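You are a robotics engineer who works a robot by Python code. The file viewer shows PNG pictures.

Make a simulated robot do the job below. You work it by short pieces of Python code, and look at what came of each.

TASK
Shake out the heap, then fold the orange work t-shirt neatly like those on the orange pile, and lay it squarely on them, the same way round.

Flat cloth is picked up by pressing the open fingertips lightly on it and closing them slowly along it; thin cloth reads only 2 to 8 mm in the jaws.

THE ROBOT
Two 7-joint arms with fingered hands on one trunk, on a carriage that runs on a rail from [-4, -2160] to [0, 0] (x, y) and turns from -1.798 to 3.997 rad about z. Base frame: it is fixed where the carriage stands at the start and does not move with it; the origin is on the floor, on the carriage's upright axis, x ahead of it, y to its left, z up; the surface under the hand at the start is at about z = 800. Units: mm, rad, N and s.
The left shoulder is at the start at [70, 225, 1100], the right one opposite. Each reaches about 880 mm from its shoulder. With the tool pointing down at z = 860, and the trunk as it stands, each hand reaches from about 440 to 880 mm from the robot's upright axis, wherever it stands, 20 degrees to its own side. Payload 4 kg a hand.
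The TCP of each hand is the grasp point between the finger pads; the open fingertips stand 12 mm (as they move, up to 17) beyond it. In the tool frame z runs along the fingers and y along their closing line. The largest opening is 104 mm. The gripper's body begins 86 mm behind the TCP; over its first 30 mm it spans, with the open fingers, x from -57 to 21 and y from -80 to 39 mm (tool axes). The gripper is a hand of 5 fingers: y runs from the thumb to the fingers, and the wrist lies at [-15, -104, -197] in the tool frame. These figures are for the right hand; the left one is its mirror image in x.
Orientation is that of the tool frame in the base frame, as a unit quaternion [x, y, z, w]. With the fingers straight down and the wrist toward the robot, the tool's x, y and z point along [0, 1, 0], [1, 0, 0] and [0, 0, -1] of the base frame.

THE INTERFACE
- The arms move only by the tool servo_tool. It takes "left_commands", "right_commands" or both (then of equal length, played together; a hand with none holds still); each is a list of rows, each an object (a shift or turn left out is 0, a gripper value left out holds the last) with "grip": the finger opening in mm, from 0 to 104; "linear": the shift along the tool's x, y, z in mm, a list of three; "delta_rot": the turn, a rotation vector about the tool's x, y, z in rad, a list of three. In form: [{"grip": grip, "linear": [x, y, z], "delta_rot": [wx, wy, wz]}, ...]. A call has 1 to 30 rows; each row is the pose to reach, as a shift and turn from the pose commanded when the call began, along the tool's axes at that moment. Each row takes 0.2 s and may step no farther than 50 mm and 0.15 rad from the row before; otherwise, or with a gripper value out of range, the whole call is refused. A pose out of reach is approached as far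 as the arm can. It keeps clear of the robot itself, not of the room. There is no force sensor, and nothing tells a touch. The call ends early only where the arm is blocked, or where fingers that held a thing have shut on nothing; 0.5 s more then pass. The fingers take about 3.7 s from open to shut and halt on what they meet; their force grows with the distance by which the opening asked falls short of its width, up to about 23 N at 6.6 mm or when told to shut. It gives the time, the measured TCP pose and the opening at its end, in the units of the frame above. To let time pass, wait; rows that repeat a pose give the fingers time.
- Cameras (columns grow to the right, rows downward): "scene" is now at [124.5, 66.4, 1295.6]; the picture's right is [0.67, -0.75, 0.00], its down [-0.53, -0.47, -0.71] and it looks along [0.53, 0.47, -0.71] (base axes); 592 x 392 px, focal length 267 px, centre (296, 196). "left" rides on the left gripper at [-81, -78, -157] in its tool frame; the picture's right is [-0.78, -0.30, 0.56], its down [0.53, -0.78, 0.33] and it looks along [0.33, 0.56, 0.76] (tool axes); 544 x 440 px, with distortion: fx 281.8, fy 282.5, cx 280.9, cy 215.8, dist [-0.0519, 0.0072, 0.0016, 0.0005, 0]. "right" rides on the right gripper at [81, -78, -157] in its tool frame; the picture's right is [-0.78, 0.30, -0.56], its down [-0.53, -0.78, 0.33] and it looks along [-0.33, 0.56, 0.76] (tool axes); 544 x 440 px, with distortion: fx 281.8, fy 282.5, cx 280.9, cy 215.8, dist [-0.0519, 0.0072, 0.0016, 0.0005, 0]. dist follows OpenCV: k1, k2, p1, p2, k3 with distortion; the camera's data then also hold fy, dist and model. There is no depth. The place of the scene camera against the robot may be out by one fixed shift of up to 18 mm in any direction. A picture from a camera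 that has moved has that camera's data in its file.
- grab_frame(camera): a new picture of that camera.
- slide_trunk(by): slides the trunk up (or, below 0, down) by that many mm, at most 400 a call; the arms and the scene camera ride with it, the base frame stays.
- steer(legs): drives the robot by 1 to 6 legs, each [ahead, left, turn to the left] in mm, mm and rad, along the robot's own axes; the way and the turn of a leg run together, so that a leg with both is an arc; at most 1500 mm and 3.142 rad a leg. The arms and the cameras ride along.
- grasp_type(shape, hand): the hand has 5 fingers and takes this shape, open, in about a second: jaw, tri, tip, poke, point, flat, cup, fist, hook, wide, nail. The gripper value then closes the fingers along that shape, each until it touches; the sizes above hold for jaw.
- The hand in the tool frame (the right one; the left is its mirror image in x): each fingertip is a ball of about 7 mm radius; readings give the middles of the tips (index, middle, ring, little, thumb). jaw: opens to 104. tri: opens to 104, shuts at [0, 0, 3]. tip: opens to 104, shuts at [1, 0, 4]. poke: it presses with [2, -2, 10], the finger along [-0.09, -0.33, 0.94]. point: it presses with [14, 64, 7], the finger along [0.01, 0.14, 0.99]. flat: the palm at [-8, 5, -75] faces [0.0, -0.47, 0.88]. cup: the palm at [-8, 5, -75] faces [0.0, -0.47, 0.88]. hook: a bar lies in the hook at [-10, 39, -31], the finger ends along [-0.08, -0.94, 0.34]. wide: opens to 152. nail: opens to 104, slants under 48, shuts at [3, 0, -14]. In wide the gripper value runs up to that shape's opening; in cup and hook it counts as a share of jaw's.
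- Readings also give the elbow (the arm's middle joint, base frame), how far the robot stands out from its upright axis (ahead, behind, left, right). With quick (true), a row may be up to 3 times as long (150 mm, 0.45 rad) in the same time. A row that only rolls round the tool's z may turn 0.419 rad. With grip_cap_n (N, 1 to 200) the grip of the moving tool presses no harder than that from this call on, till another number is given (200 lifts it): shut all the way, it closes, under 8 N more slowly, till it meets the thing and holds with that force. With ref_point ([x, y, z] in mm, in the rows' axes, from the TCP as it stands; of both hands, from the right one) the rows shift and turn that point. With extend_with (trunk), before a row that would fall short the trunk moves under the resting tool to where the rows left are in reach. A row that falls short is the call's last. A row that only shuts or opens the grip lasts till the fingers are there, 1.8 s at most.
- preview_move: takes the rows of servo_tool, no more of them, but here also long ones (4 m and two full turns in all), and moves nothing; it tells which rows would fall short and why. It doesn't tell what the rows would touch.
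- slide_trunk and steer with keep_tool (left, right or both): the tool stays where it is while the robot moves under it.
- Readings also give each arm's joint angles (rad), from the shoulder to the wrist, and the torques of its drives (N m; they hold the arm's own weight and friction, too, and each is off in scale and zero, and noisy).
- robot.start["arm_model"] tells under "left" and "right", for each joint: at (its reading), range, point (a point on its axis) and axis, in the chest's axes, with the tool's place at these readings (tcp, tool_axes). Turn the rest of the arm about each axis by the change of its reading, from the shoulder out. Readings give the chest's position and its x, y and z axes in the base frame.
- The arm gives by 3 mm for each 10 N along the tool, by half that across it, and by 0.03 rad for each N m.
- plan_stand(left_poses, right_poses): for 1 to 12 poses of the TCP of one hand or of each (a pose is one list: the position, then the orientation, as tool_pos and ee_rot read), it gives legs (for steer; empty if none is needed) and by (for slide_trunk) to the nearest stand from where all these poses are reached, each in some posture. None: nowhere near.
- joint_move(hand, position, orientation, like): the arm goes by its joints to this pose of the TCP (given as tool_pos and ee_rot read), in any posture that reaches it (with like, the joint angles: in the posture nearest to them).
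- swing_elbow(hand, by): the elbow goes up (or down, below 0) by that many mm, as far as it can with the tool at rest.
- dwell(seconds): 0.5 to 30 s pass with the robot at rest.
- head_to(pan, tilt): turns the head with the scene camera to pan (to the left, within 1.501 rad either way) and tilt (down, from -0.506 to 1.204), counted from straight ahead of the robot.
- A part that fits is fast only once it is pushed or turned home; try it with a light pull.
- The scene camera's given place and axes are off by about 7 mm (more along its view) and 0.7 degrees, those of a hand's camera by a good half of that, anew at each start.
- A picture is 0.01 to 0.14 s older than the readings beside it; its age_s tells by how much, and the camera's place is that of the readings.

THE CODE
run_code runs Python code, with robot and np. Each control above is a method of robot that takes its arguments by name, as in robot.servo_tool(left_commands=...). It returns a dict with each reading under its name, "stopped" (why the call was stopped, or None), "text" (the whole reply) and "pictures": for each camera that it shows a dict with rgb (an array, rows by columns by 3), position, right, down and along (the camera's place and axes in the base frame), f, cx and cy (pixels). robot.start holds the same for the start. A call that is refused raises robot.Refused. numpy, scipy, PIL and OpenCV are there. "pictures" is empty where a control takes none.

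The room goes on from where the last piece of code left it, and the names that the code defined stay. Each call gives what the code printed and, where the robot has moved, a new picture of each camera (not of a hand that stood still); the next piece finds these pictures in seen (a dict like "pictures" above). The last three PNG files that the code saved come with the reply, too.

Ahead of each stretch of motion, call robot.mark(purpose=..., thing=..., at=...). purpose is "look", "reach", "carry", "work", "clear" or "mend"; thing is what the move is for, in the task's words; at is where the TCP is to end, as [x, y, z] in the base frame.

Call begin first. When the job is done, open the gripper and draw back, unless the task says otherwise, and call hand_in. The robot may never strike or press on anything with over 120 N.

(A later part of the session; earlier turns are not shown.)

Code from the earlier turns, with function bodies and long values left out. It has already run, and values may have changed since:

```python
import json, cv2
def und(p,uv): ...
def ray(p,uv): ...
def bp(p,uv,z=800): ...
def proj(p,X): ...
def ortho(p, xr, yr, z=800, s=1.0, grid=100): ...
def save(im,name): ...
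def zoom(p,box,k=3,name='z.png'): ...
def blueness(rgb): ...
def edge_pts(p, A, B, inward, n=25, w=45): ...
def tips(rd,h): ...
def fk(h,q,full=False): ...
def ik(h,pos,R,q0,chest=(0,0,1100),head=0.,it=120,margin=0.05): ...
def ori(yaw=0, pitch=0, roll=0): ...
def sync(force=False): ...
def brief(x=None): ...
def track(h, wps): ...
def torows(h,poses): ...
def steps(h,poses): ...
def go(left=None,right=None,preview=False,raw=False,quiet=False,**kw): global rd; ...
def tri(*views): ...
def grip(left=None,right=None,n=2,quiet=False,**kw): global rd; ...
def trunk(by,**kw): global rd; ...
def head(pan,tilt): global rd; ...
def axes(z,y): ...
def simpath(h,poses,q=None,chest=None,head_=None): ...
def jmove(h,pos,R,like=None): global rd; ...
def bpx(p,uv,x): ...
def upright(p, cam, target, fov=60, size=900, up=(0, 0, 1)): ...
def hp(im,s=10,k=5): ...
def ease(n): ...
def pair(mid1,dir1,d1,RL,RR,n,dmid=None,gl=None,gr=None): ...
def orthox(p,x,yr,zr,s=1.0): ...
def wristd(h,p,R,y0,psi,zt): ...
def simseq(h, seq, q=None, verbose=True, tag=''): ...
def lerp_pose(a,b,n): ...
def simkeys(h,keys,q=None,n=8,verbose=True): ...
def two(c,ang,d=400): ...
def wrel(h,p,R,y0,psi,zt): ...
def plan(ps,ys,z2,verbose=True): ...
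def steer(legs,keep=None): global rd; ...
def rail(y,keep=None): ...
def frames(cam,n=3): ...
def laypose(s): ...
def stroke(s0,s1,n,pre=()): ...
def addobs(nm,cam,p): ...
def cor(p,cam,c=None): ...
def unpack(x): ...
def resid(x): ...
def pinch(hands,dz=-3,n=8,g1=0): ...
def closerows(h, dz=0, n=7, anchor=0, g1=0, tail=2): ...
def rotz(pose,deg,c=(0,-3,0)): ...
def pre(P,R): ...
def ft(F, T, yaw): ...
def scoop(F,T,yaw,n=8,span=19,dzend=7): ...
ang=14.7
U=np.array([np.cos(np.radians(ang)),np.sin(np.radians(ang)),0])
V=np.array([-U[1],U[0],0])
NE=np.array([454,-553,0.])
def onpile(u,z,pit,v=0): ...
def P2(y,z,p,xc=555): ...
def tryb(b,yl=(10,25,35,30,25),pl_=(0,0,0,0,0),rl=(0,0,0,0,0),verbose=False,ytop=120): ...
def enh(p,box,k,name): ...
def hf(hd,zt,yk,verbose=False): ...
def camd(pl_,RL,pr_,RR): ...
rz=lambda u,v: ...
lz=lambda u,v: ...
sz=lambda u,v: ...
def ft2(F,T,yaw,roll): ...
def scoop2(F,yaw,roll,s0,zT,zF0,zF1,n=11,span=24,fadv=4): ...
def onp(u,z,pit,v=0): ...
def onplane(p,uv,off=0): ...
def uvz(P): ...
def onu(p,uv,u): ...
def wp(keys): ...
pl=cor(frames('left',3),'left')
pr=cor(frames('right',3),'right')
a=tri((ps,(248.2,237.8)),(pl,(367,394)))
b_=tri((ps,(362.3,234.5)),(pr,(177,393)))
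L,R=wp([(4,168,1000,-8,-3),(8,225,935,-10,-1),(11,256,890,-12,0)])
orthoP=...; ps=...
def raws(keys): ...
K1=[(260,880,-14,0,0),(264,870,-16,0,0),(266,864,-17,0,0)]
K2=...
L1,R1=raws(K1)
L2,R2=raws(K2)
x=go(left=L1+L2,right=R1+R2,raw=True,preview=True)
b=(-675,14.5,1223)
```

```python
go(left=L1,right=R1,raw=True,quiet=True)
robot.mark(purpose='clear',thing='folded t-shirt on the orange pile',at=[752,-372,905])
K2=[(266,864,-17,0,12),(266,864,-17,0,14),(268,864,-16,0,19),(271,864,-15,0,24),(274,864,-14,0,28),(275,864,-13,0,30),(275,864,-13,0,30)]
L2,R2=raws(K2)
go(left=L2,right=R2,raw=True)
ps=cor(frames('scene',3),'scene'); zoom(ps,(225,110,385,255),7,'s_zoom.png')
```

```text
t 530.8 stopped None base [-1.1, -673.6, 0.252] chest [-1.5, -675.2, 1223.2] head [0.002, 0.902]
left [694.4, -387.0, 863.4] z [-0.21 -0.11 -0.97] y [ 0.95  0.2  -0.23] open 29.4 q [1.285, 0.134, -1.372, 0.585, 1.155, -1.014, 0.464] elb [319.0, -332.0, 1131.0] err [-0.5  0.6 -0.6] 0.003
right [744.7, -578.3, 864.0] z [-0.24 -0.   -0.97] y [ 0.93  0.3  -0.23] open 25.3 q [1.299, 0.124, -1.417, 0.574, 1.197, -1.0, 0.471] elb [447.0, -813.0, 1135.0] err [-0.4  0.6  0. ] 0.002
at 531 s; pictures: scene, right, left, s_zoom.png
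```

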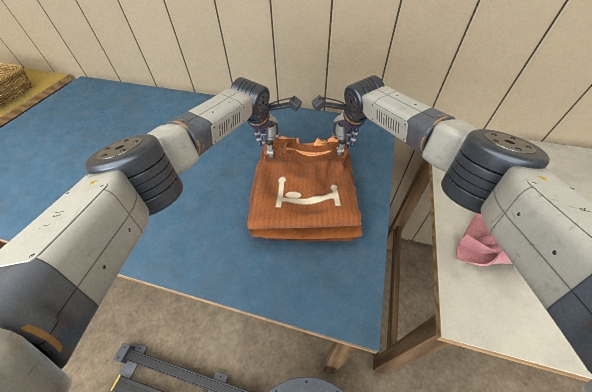

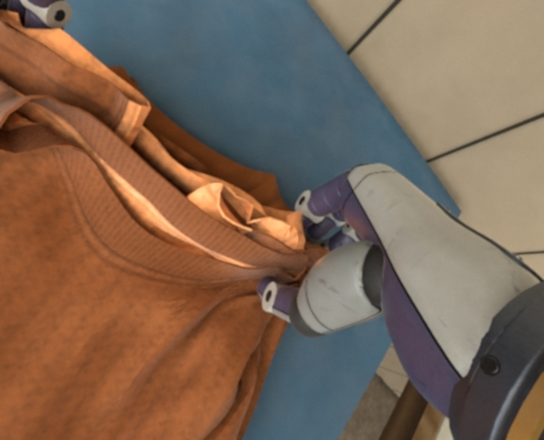

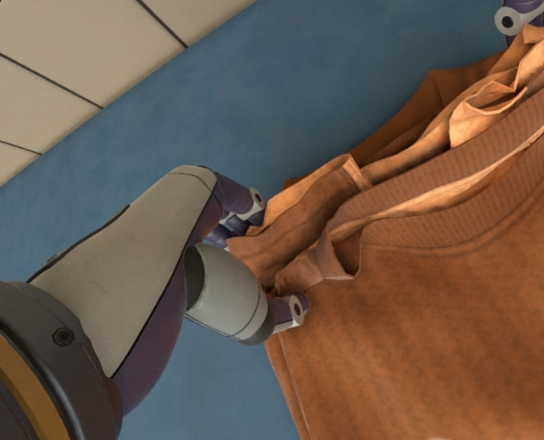

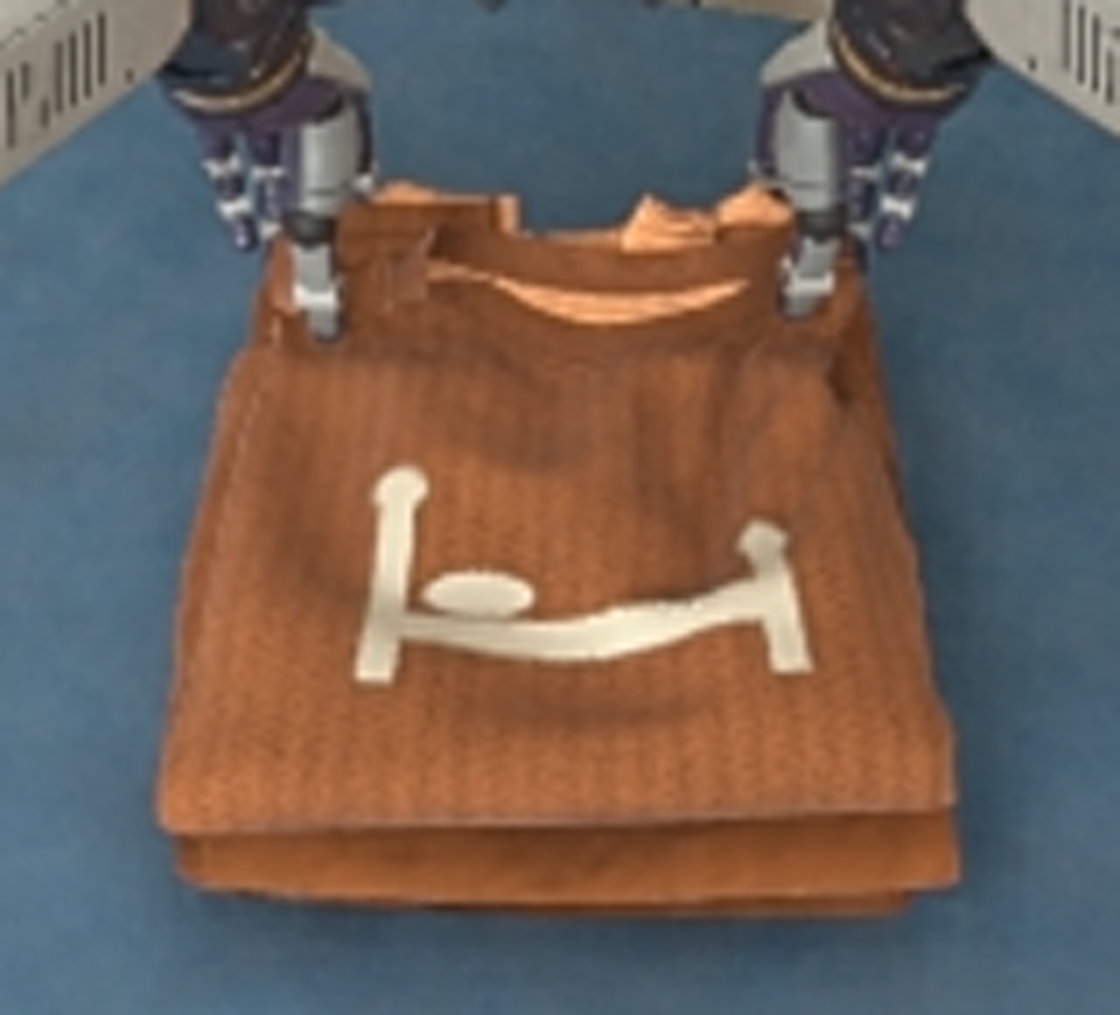

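```python
K3=[(283,864,-9,0,34),(293,865,-4,0,36),(304,866,1,0,38),(314,868,6,0,38),(322,873,9,0,38),(326,888,10,0,40),(324,912,10,0,44),(316,945,8,0,46)]
L3,R3=raws(K3)
x=go(left=L3,right=R3,raw=True,preview=True)
if 'every row is in reach' in x['text']:
    go(left=L3,right=R3,raw=True)
    ps=cor(frames('scene',3),'scene'); zoom(ps,(225,110,385,255),7,'s_zoom.png')
    save(orthoP(ps,852),'p_ortho.png')
```

```text
left max step [33.956  0.087]
right max step [33.956  0.087]
every row is in reach
left fingertips at the last pose, as now bent (base frame): [[758.0, -379.0, 944.0], [755.0, -362.0, 943.0], [752.0, -346.0, 946.0], [748.0, -330.0, 957.0], [713.0, -382.0, 938.0]]
right fingertips at the last pose, as now bent (base frame): [[798.0, -558.0, 944.0], [805.0, -573.0, 943.0], [806.0, -591.0, 944.0], [810.0, -606.0, 955.0], [771.0, -572.0, 940.0]]
t 533.5 stopped None base [-1.1, -673.6, 0.252] chest [-0.5, -675.3, 1224.4] head [0.002, 0.902]
left [735.0, -376.7, 944.2] z [ 0.15 -0.04 -0.99] y [0.97 0.2  0.14] open 44.4 q [1.342, 0.316, -1.436, 0.963, 0.874, -0.838, 0.81] elb [298.0, -274.0, 1152.0] err [ 0.4  0.4 -0.8] 0.003
right [784.9, -568.8, 943.9] z [ 0.11  0.11 -0.99] y [0.94 0.3  0.14] open 45.3 q [1.374, 0.312, -1.51, 0.963, 0.909, -0.813, 0.846] elb [458.0, -875.0, 1161.0] err [ 0.1 -0.3 -1.1] 0.003
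at 534 s; pictures: scene, right, left, s_zoom.png, p_ortho.png
```

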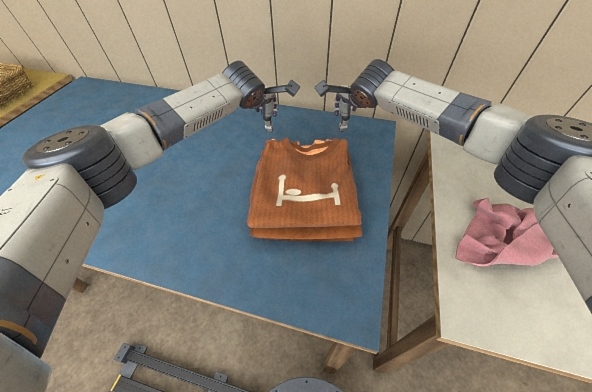

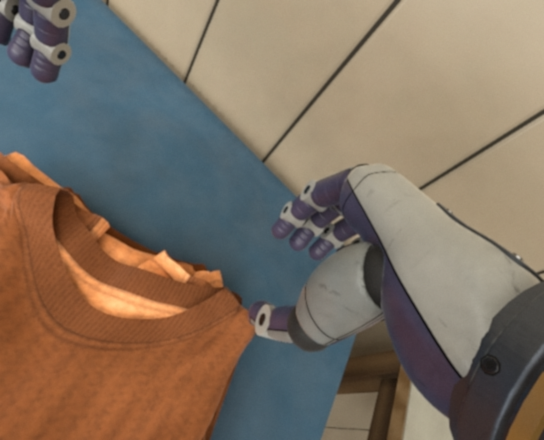

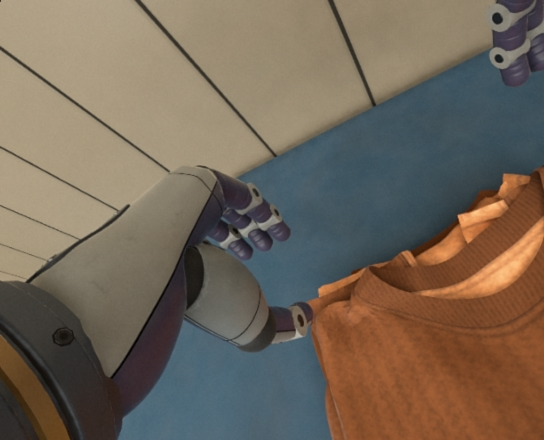

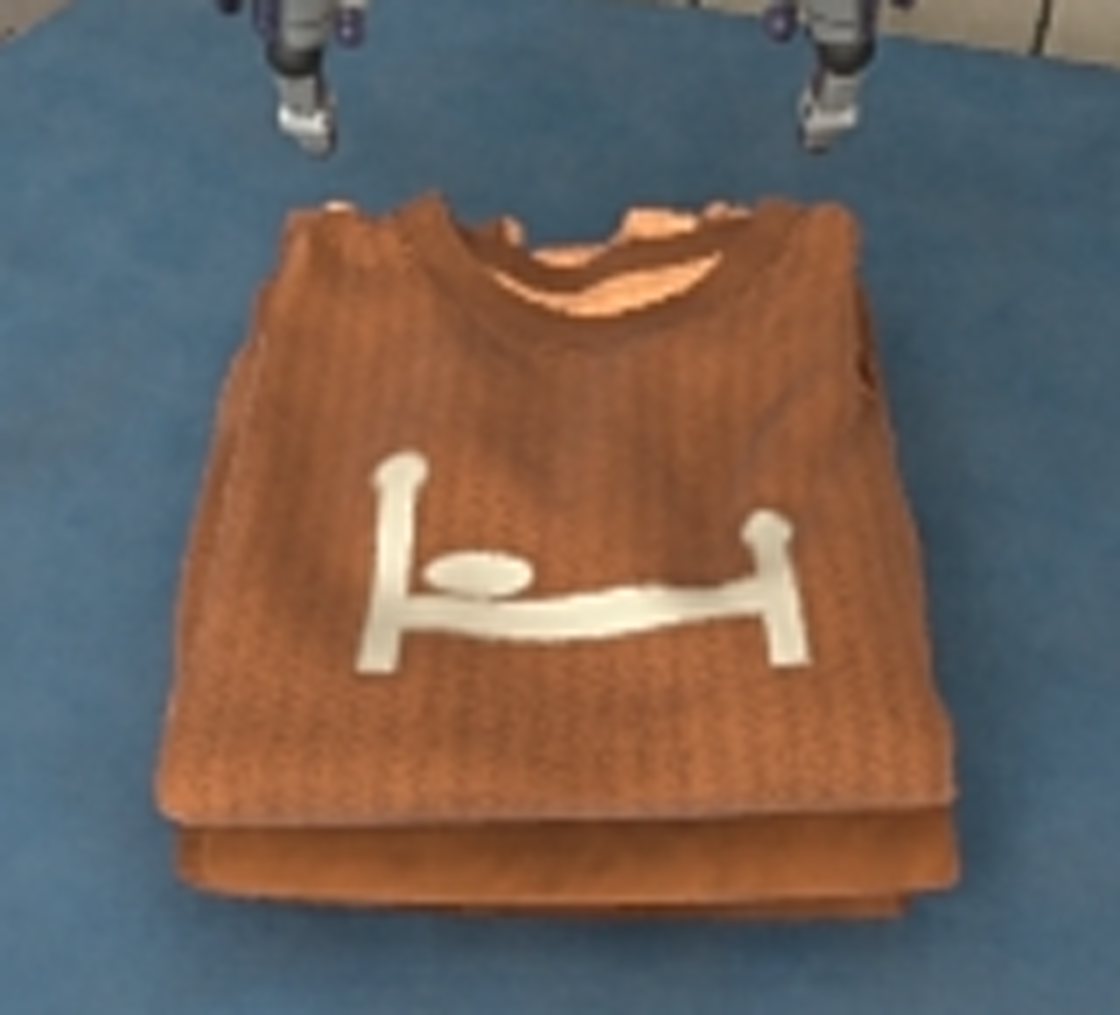

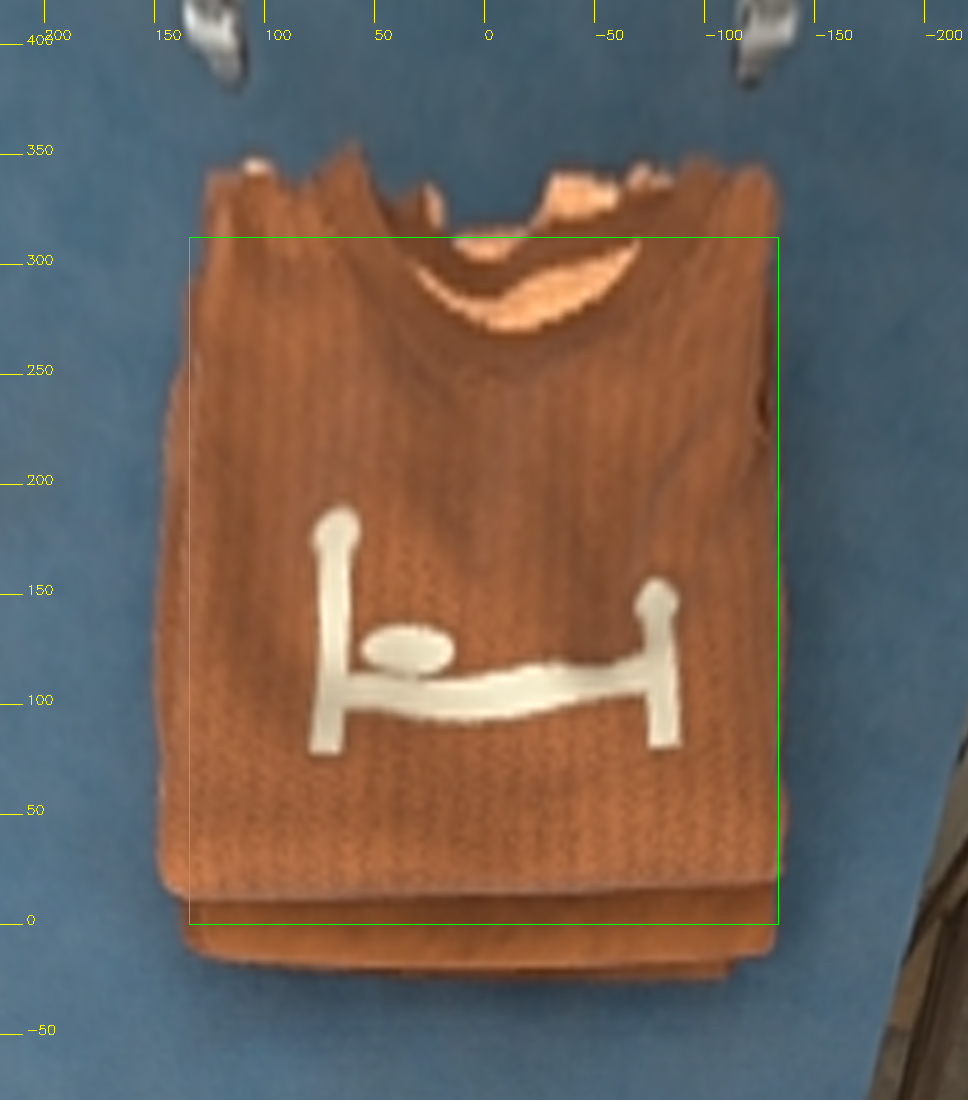

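```python
pl=cor(frames('left',3),'left'); pr=cor(frames('right',3),'right')
zoom(pl,(290,150,544,440),3.5,'l_zoom.png'); zoom(pr,(0,140,280,440),3.5,'r_zoom.png')
s7=lambda u,v:(225+u/7,110+v/7)
for nm,views in (('left neck tip',((ps,s7(432,192)),(pl,(368,267)))),('left shoulder',((ps,s7(292,215)),(pl,(313,305)))),('right neck tip',((ps,s7(775,200)),(pr,(222,288)))),('right shoulder',((ps,s7(850,208)),(pr,(252,318)))),
                 ('front collar low',((ps,s7(590,316)),(pr,(122,317)),(pl,(485,298))))):
    X,e=tri(*views); print(nm,uvz(X),e)
```

```text
left neck tip [319.3  55.6 878.3] [0.9, 0.9]
left shoulder [322.  118.6 862.6] [1.9, 1.9]
right neck tip [318.3 -91.9 872.5] [3.0, 3.0]
right shoulder [ 306.  -124.   877.6] [2.1, 2.1]
front collar low [269.9 -17.5 845.2] [5.8, 16.2, 12.0]
at 534 s; pictures: l_zoom.png, r_zoom.png
```

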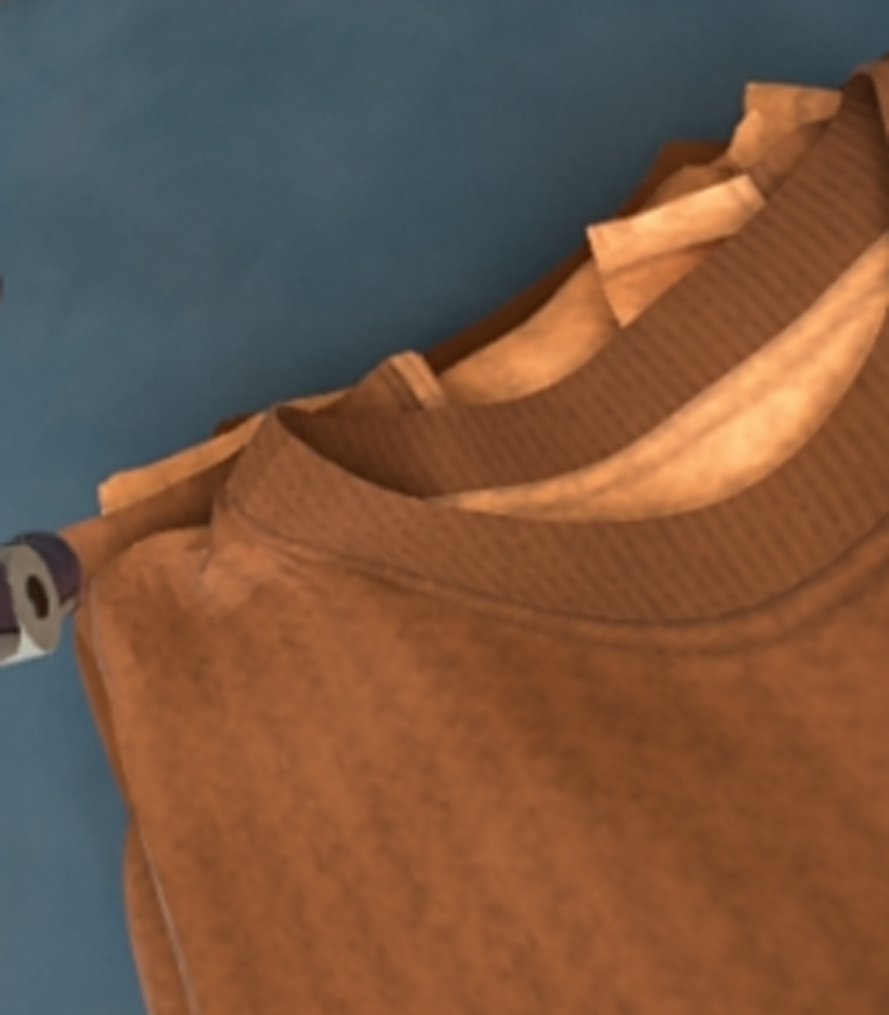

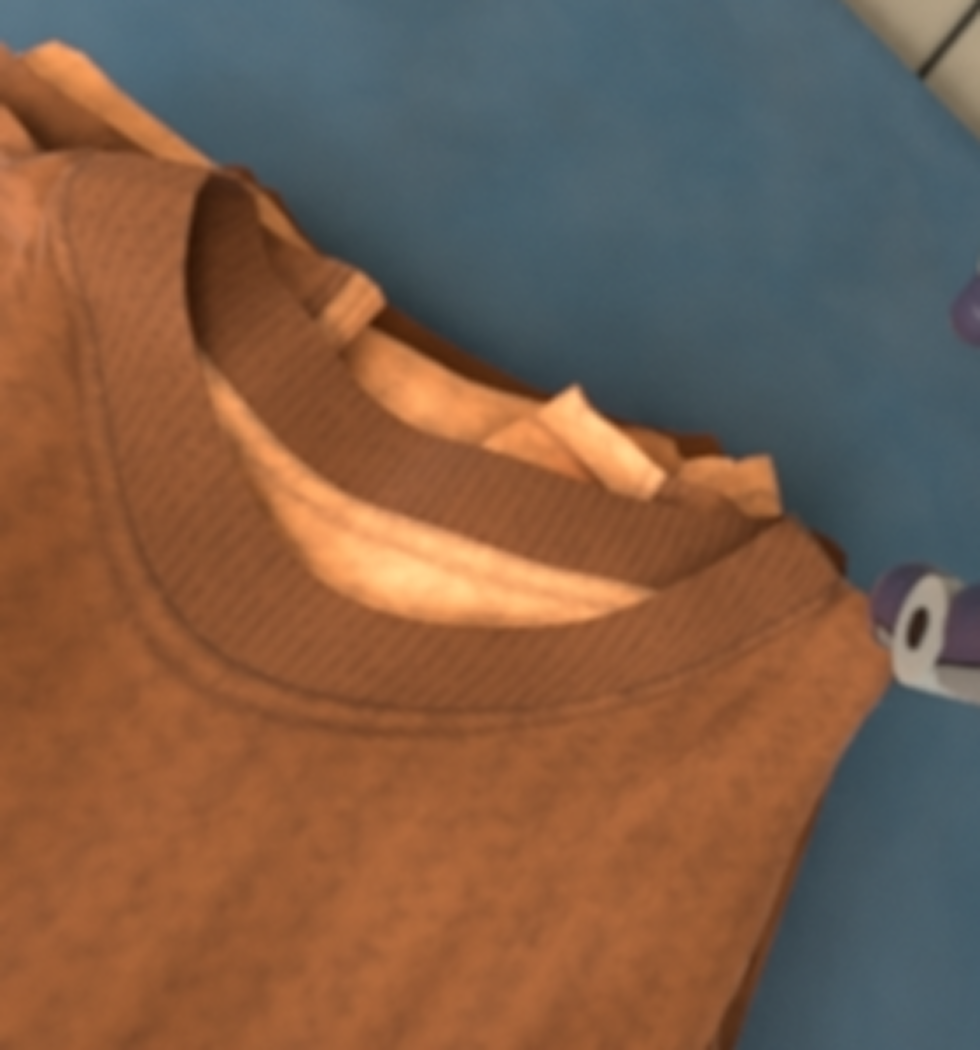

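```python
robot.mark(purpose='clear',thing='folded t-shirt on the orange pile',at=(NE+U*90+V*150+[0,0,1010]).round().tolist())
L=[(10,NE+U*90+V*150+[0,0,1010],ori(ang-8,0,0),46)]; R=[(10,NE+U*90-V*150+[0,0,1010],ori(ang+8,0,0),46)]
x=go(left=L,right=R,preview=True)
if 'every row is in reach' in x['text']:
    go(left=L,right=R)
    ps2=cor(frames('scene',4),'scene'); pl=cor(frames('left',3),'left'); pr=cor(frames('right',3),'right')
    zoom(ps2,(225,110,385,255),7,'s_zoom.png')
    save(orthoP(pl,865),'pl_ortho.png'); save(orthoP(pr,865),'pr_ortho.png')
```

```text
left max step [30.996  0.023]
right max step [30.996  0.023]
every row is in reach
left fingertips at the last pose, as now bent (base frame): [[533.0, -387.0, 1005.0], [532.0, -370.0, 1006.0], [530.0, -354.0, 1010.0], [530.0, -338.0, 1022.0], [473.0, -388.0, 1007.0]]
right fingertips at the last pose, as now bent (base frame): [[605.0, -658.0, 1005.0], [611.0, -674.0, 1005.0], [618.0, -690.0, 1009.0], [626.0, -703.0, 1021.0], [551.0, -687.0, 1006.0]]
t 536.0 stopped None base [-1.1, -673.6, 0.252] chest [-1.2, -675.4, 1224.7] head [0.002, 0.902]
left [503.4, -384.5, 1009.4] z [-0. -0. -1.] y [ 0.99  0.12 -0.  ] open 44.4 q [1.424, 0.84, -1.447, 1.988, 0.934, -1.285, 1.066] elb [180.0, -147.0, 1192.0] err [ 0.4  0.6 -0.6] 0.004
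right [579.1, -675.1, 1009.6] z [-0. -0. -1.] y [ 0.92  0.38 -0.  ] open 45.5 q [1.475, 0.827, -1.51, 1.99, 0.941, -1.267, 1.107] elb [420.0, -1042.0, 1203.0] err [-0.   0.2 -0.4] 0.003
at 536 s; pictures: scene, right, left, s_zoom.png, pl_ortho.png, pr_ortho.png
```

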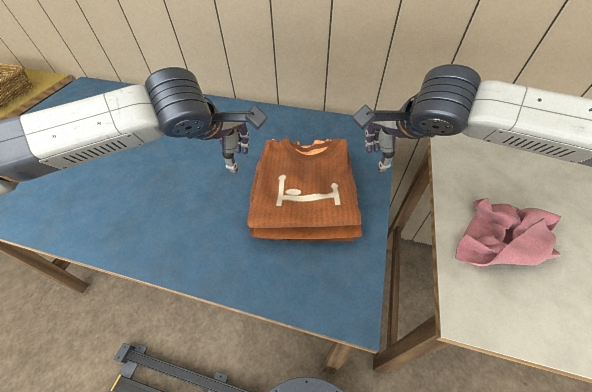

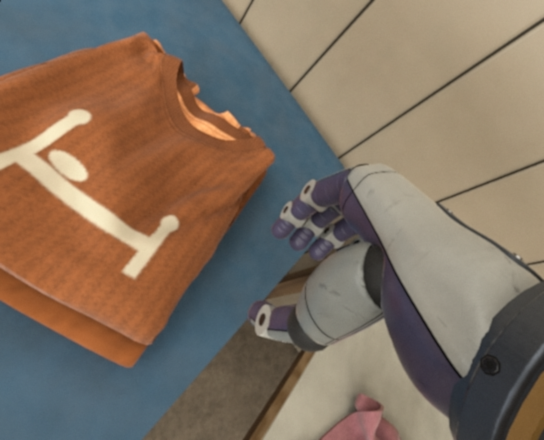

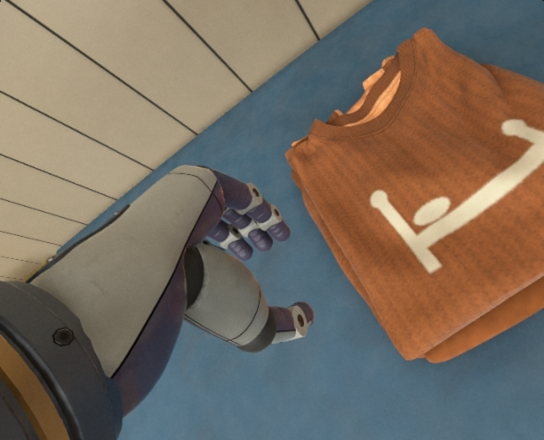

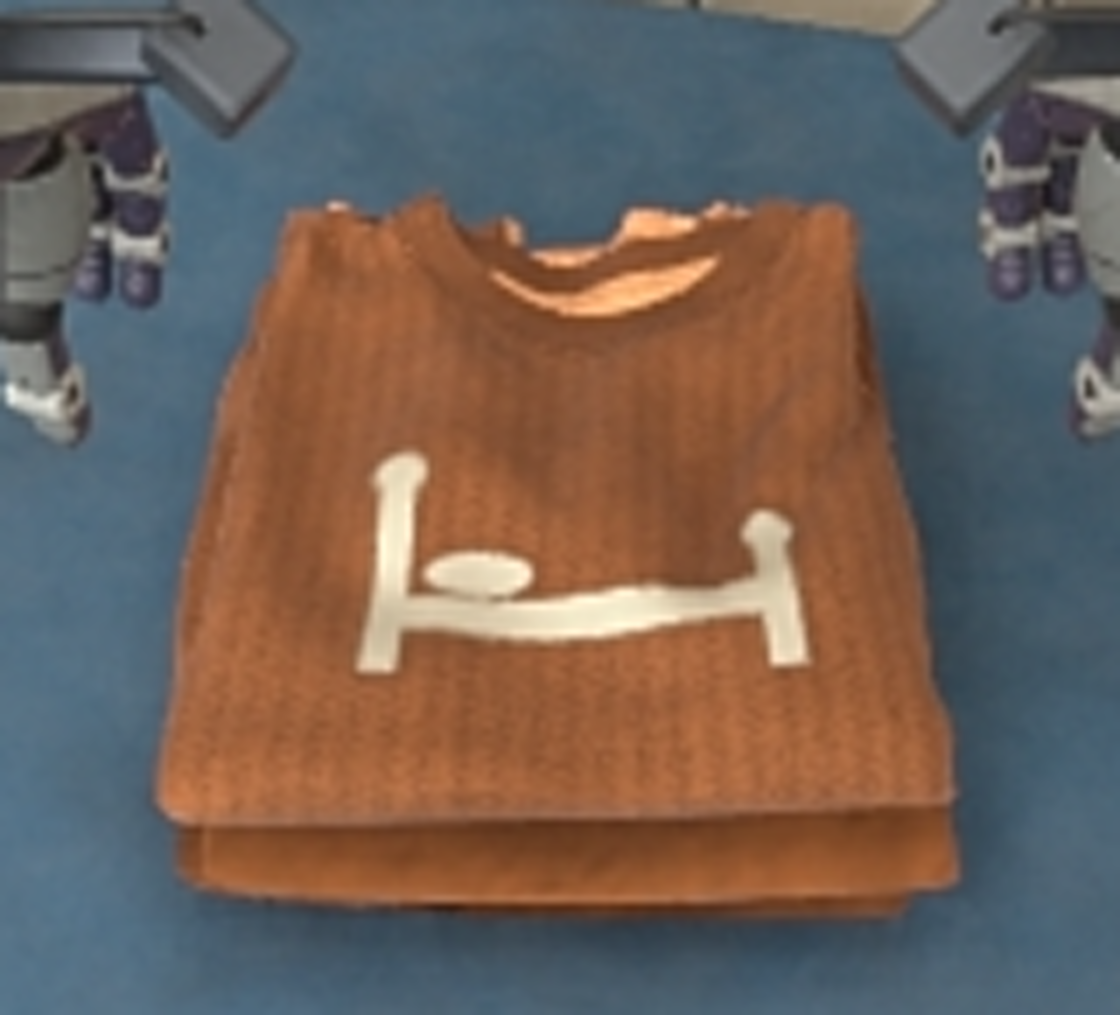

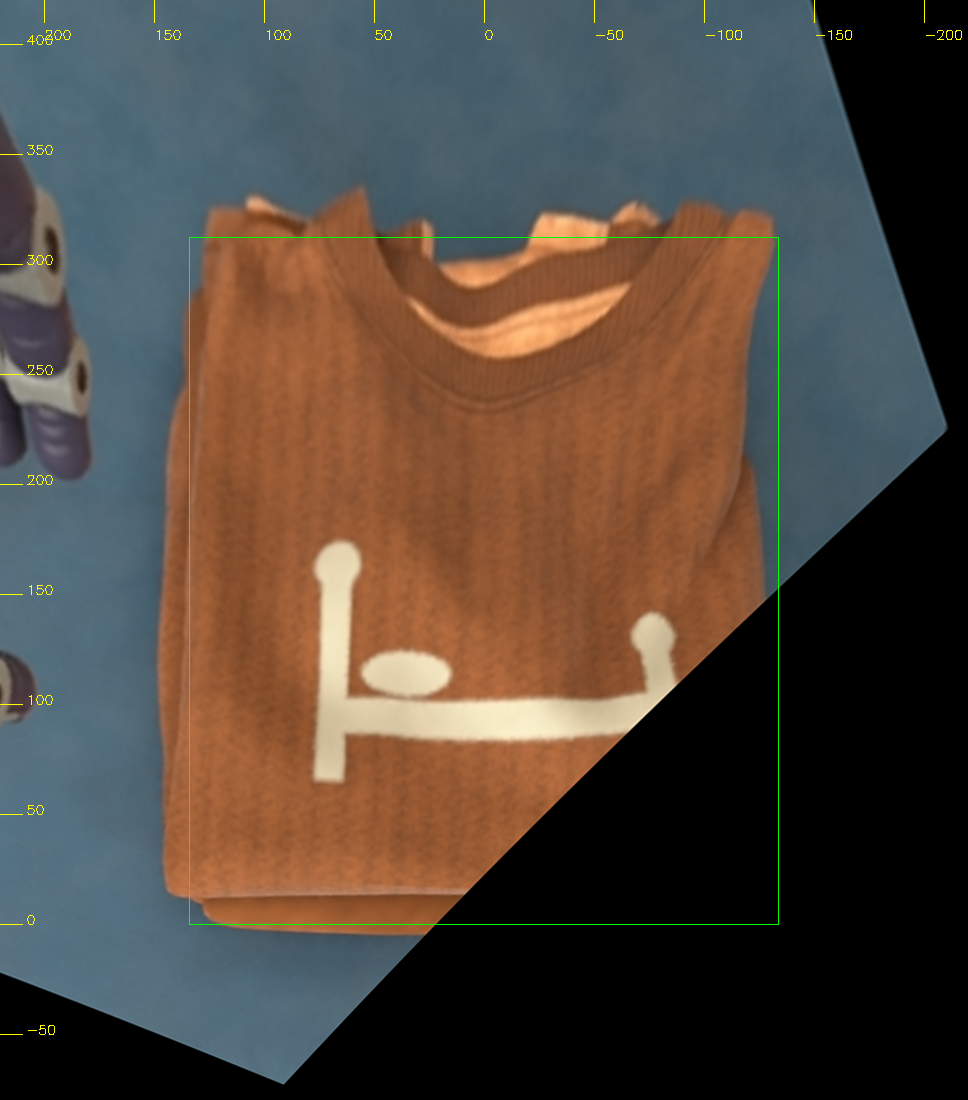

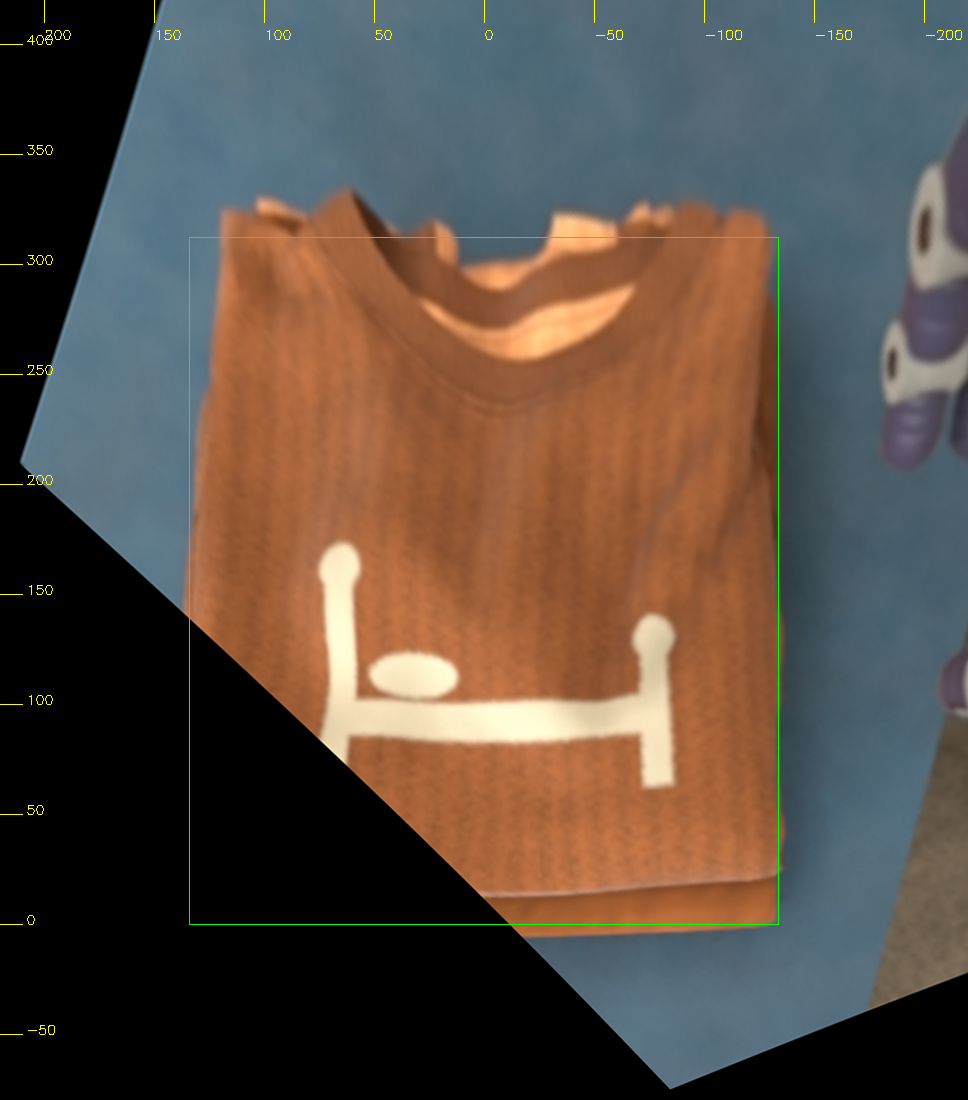

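Request:
hand_in()

```text
Handed in.
```

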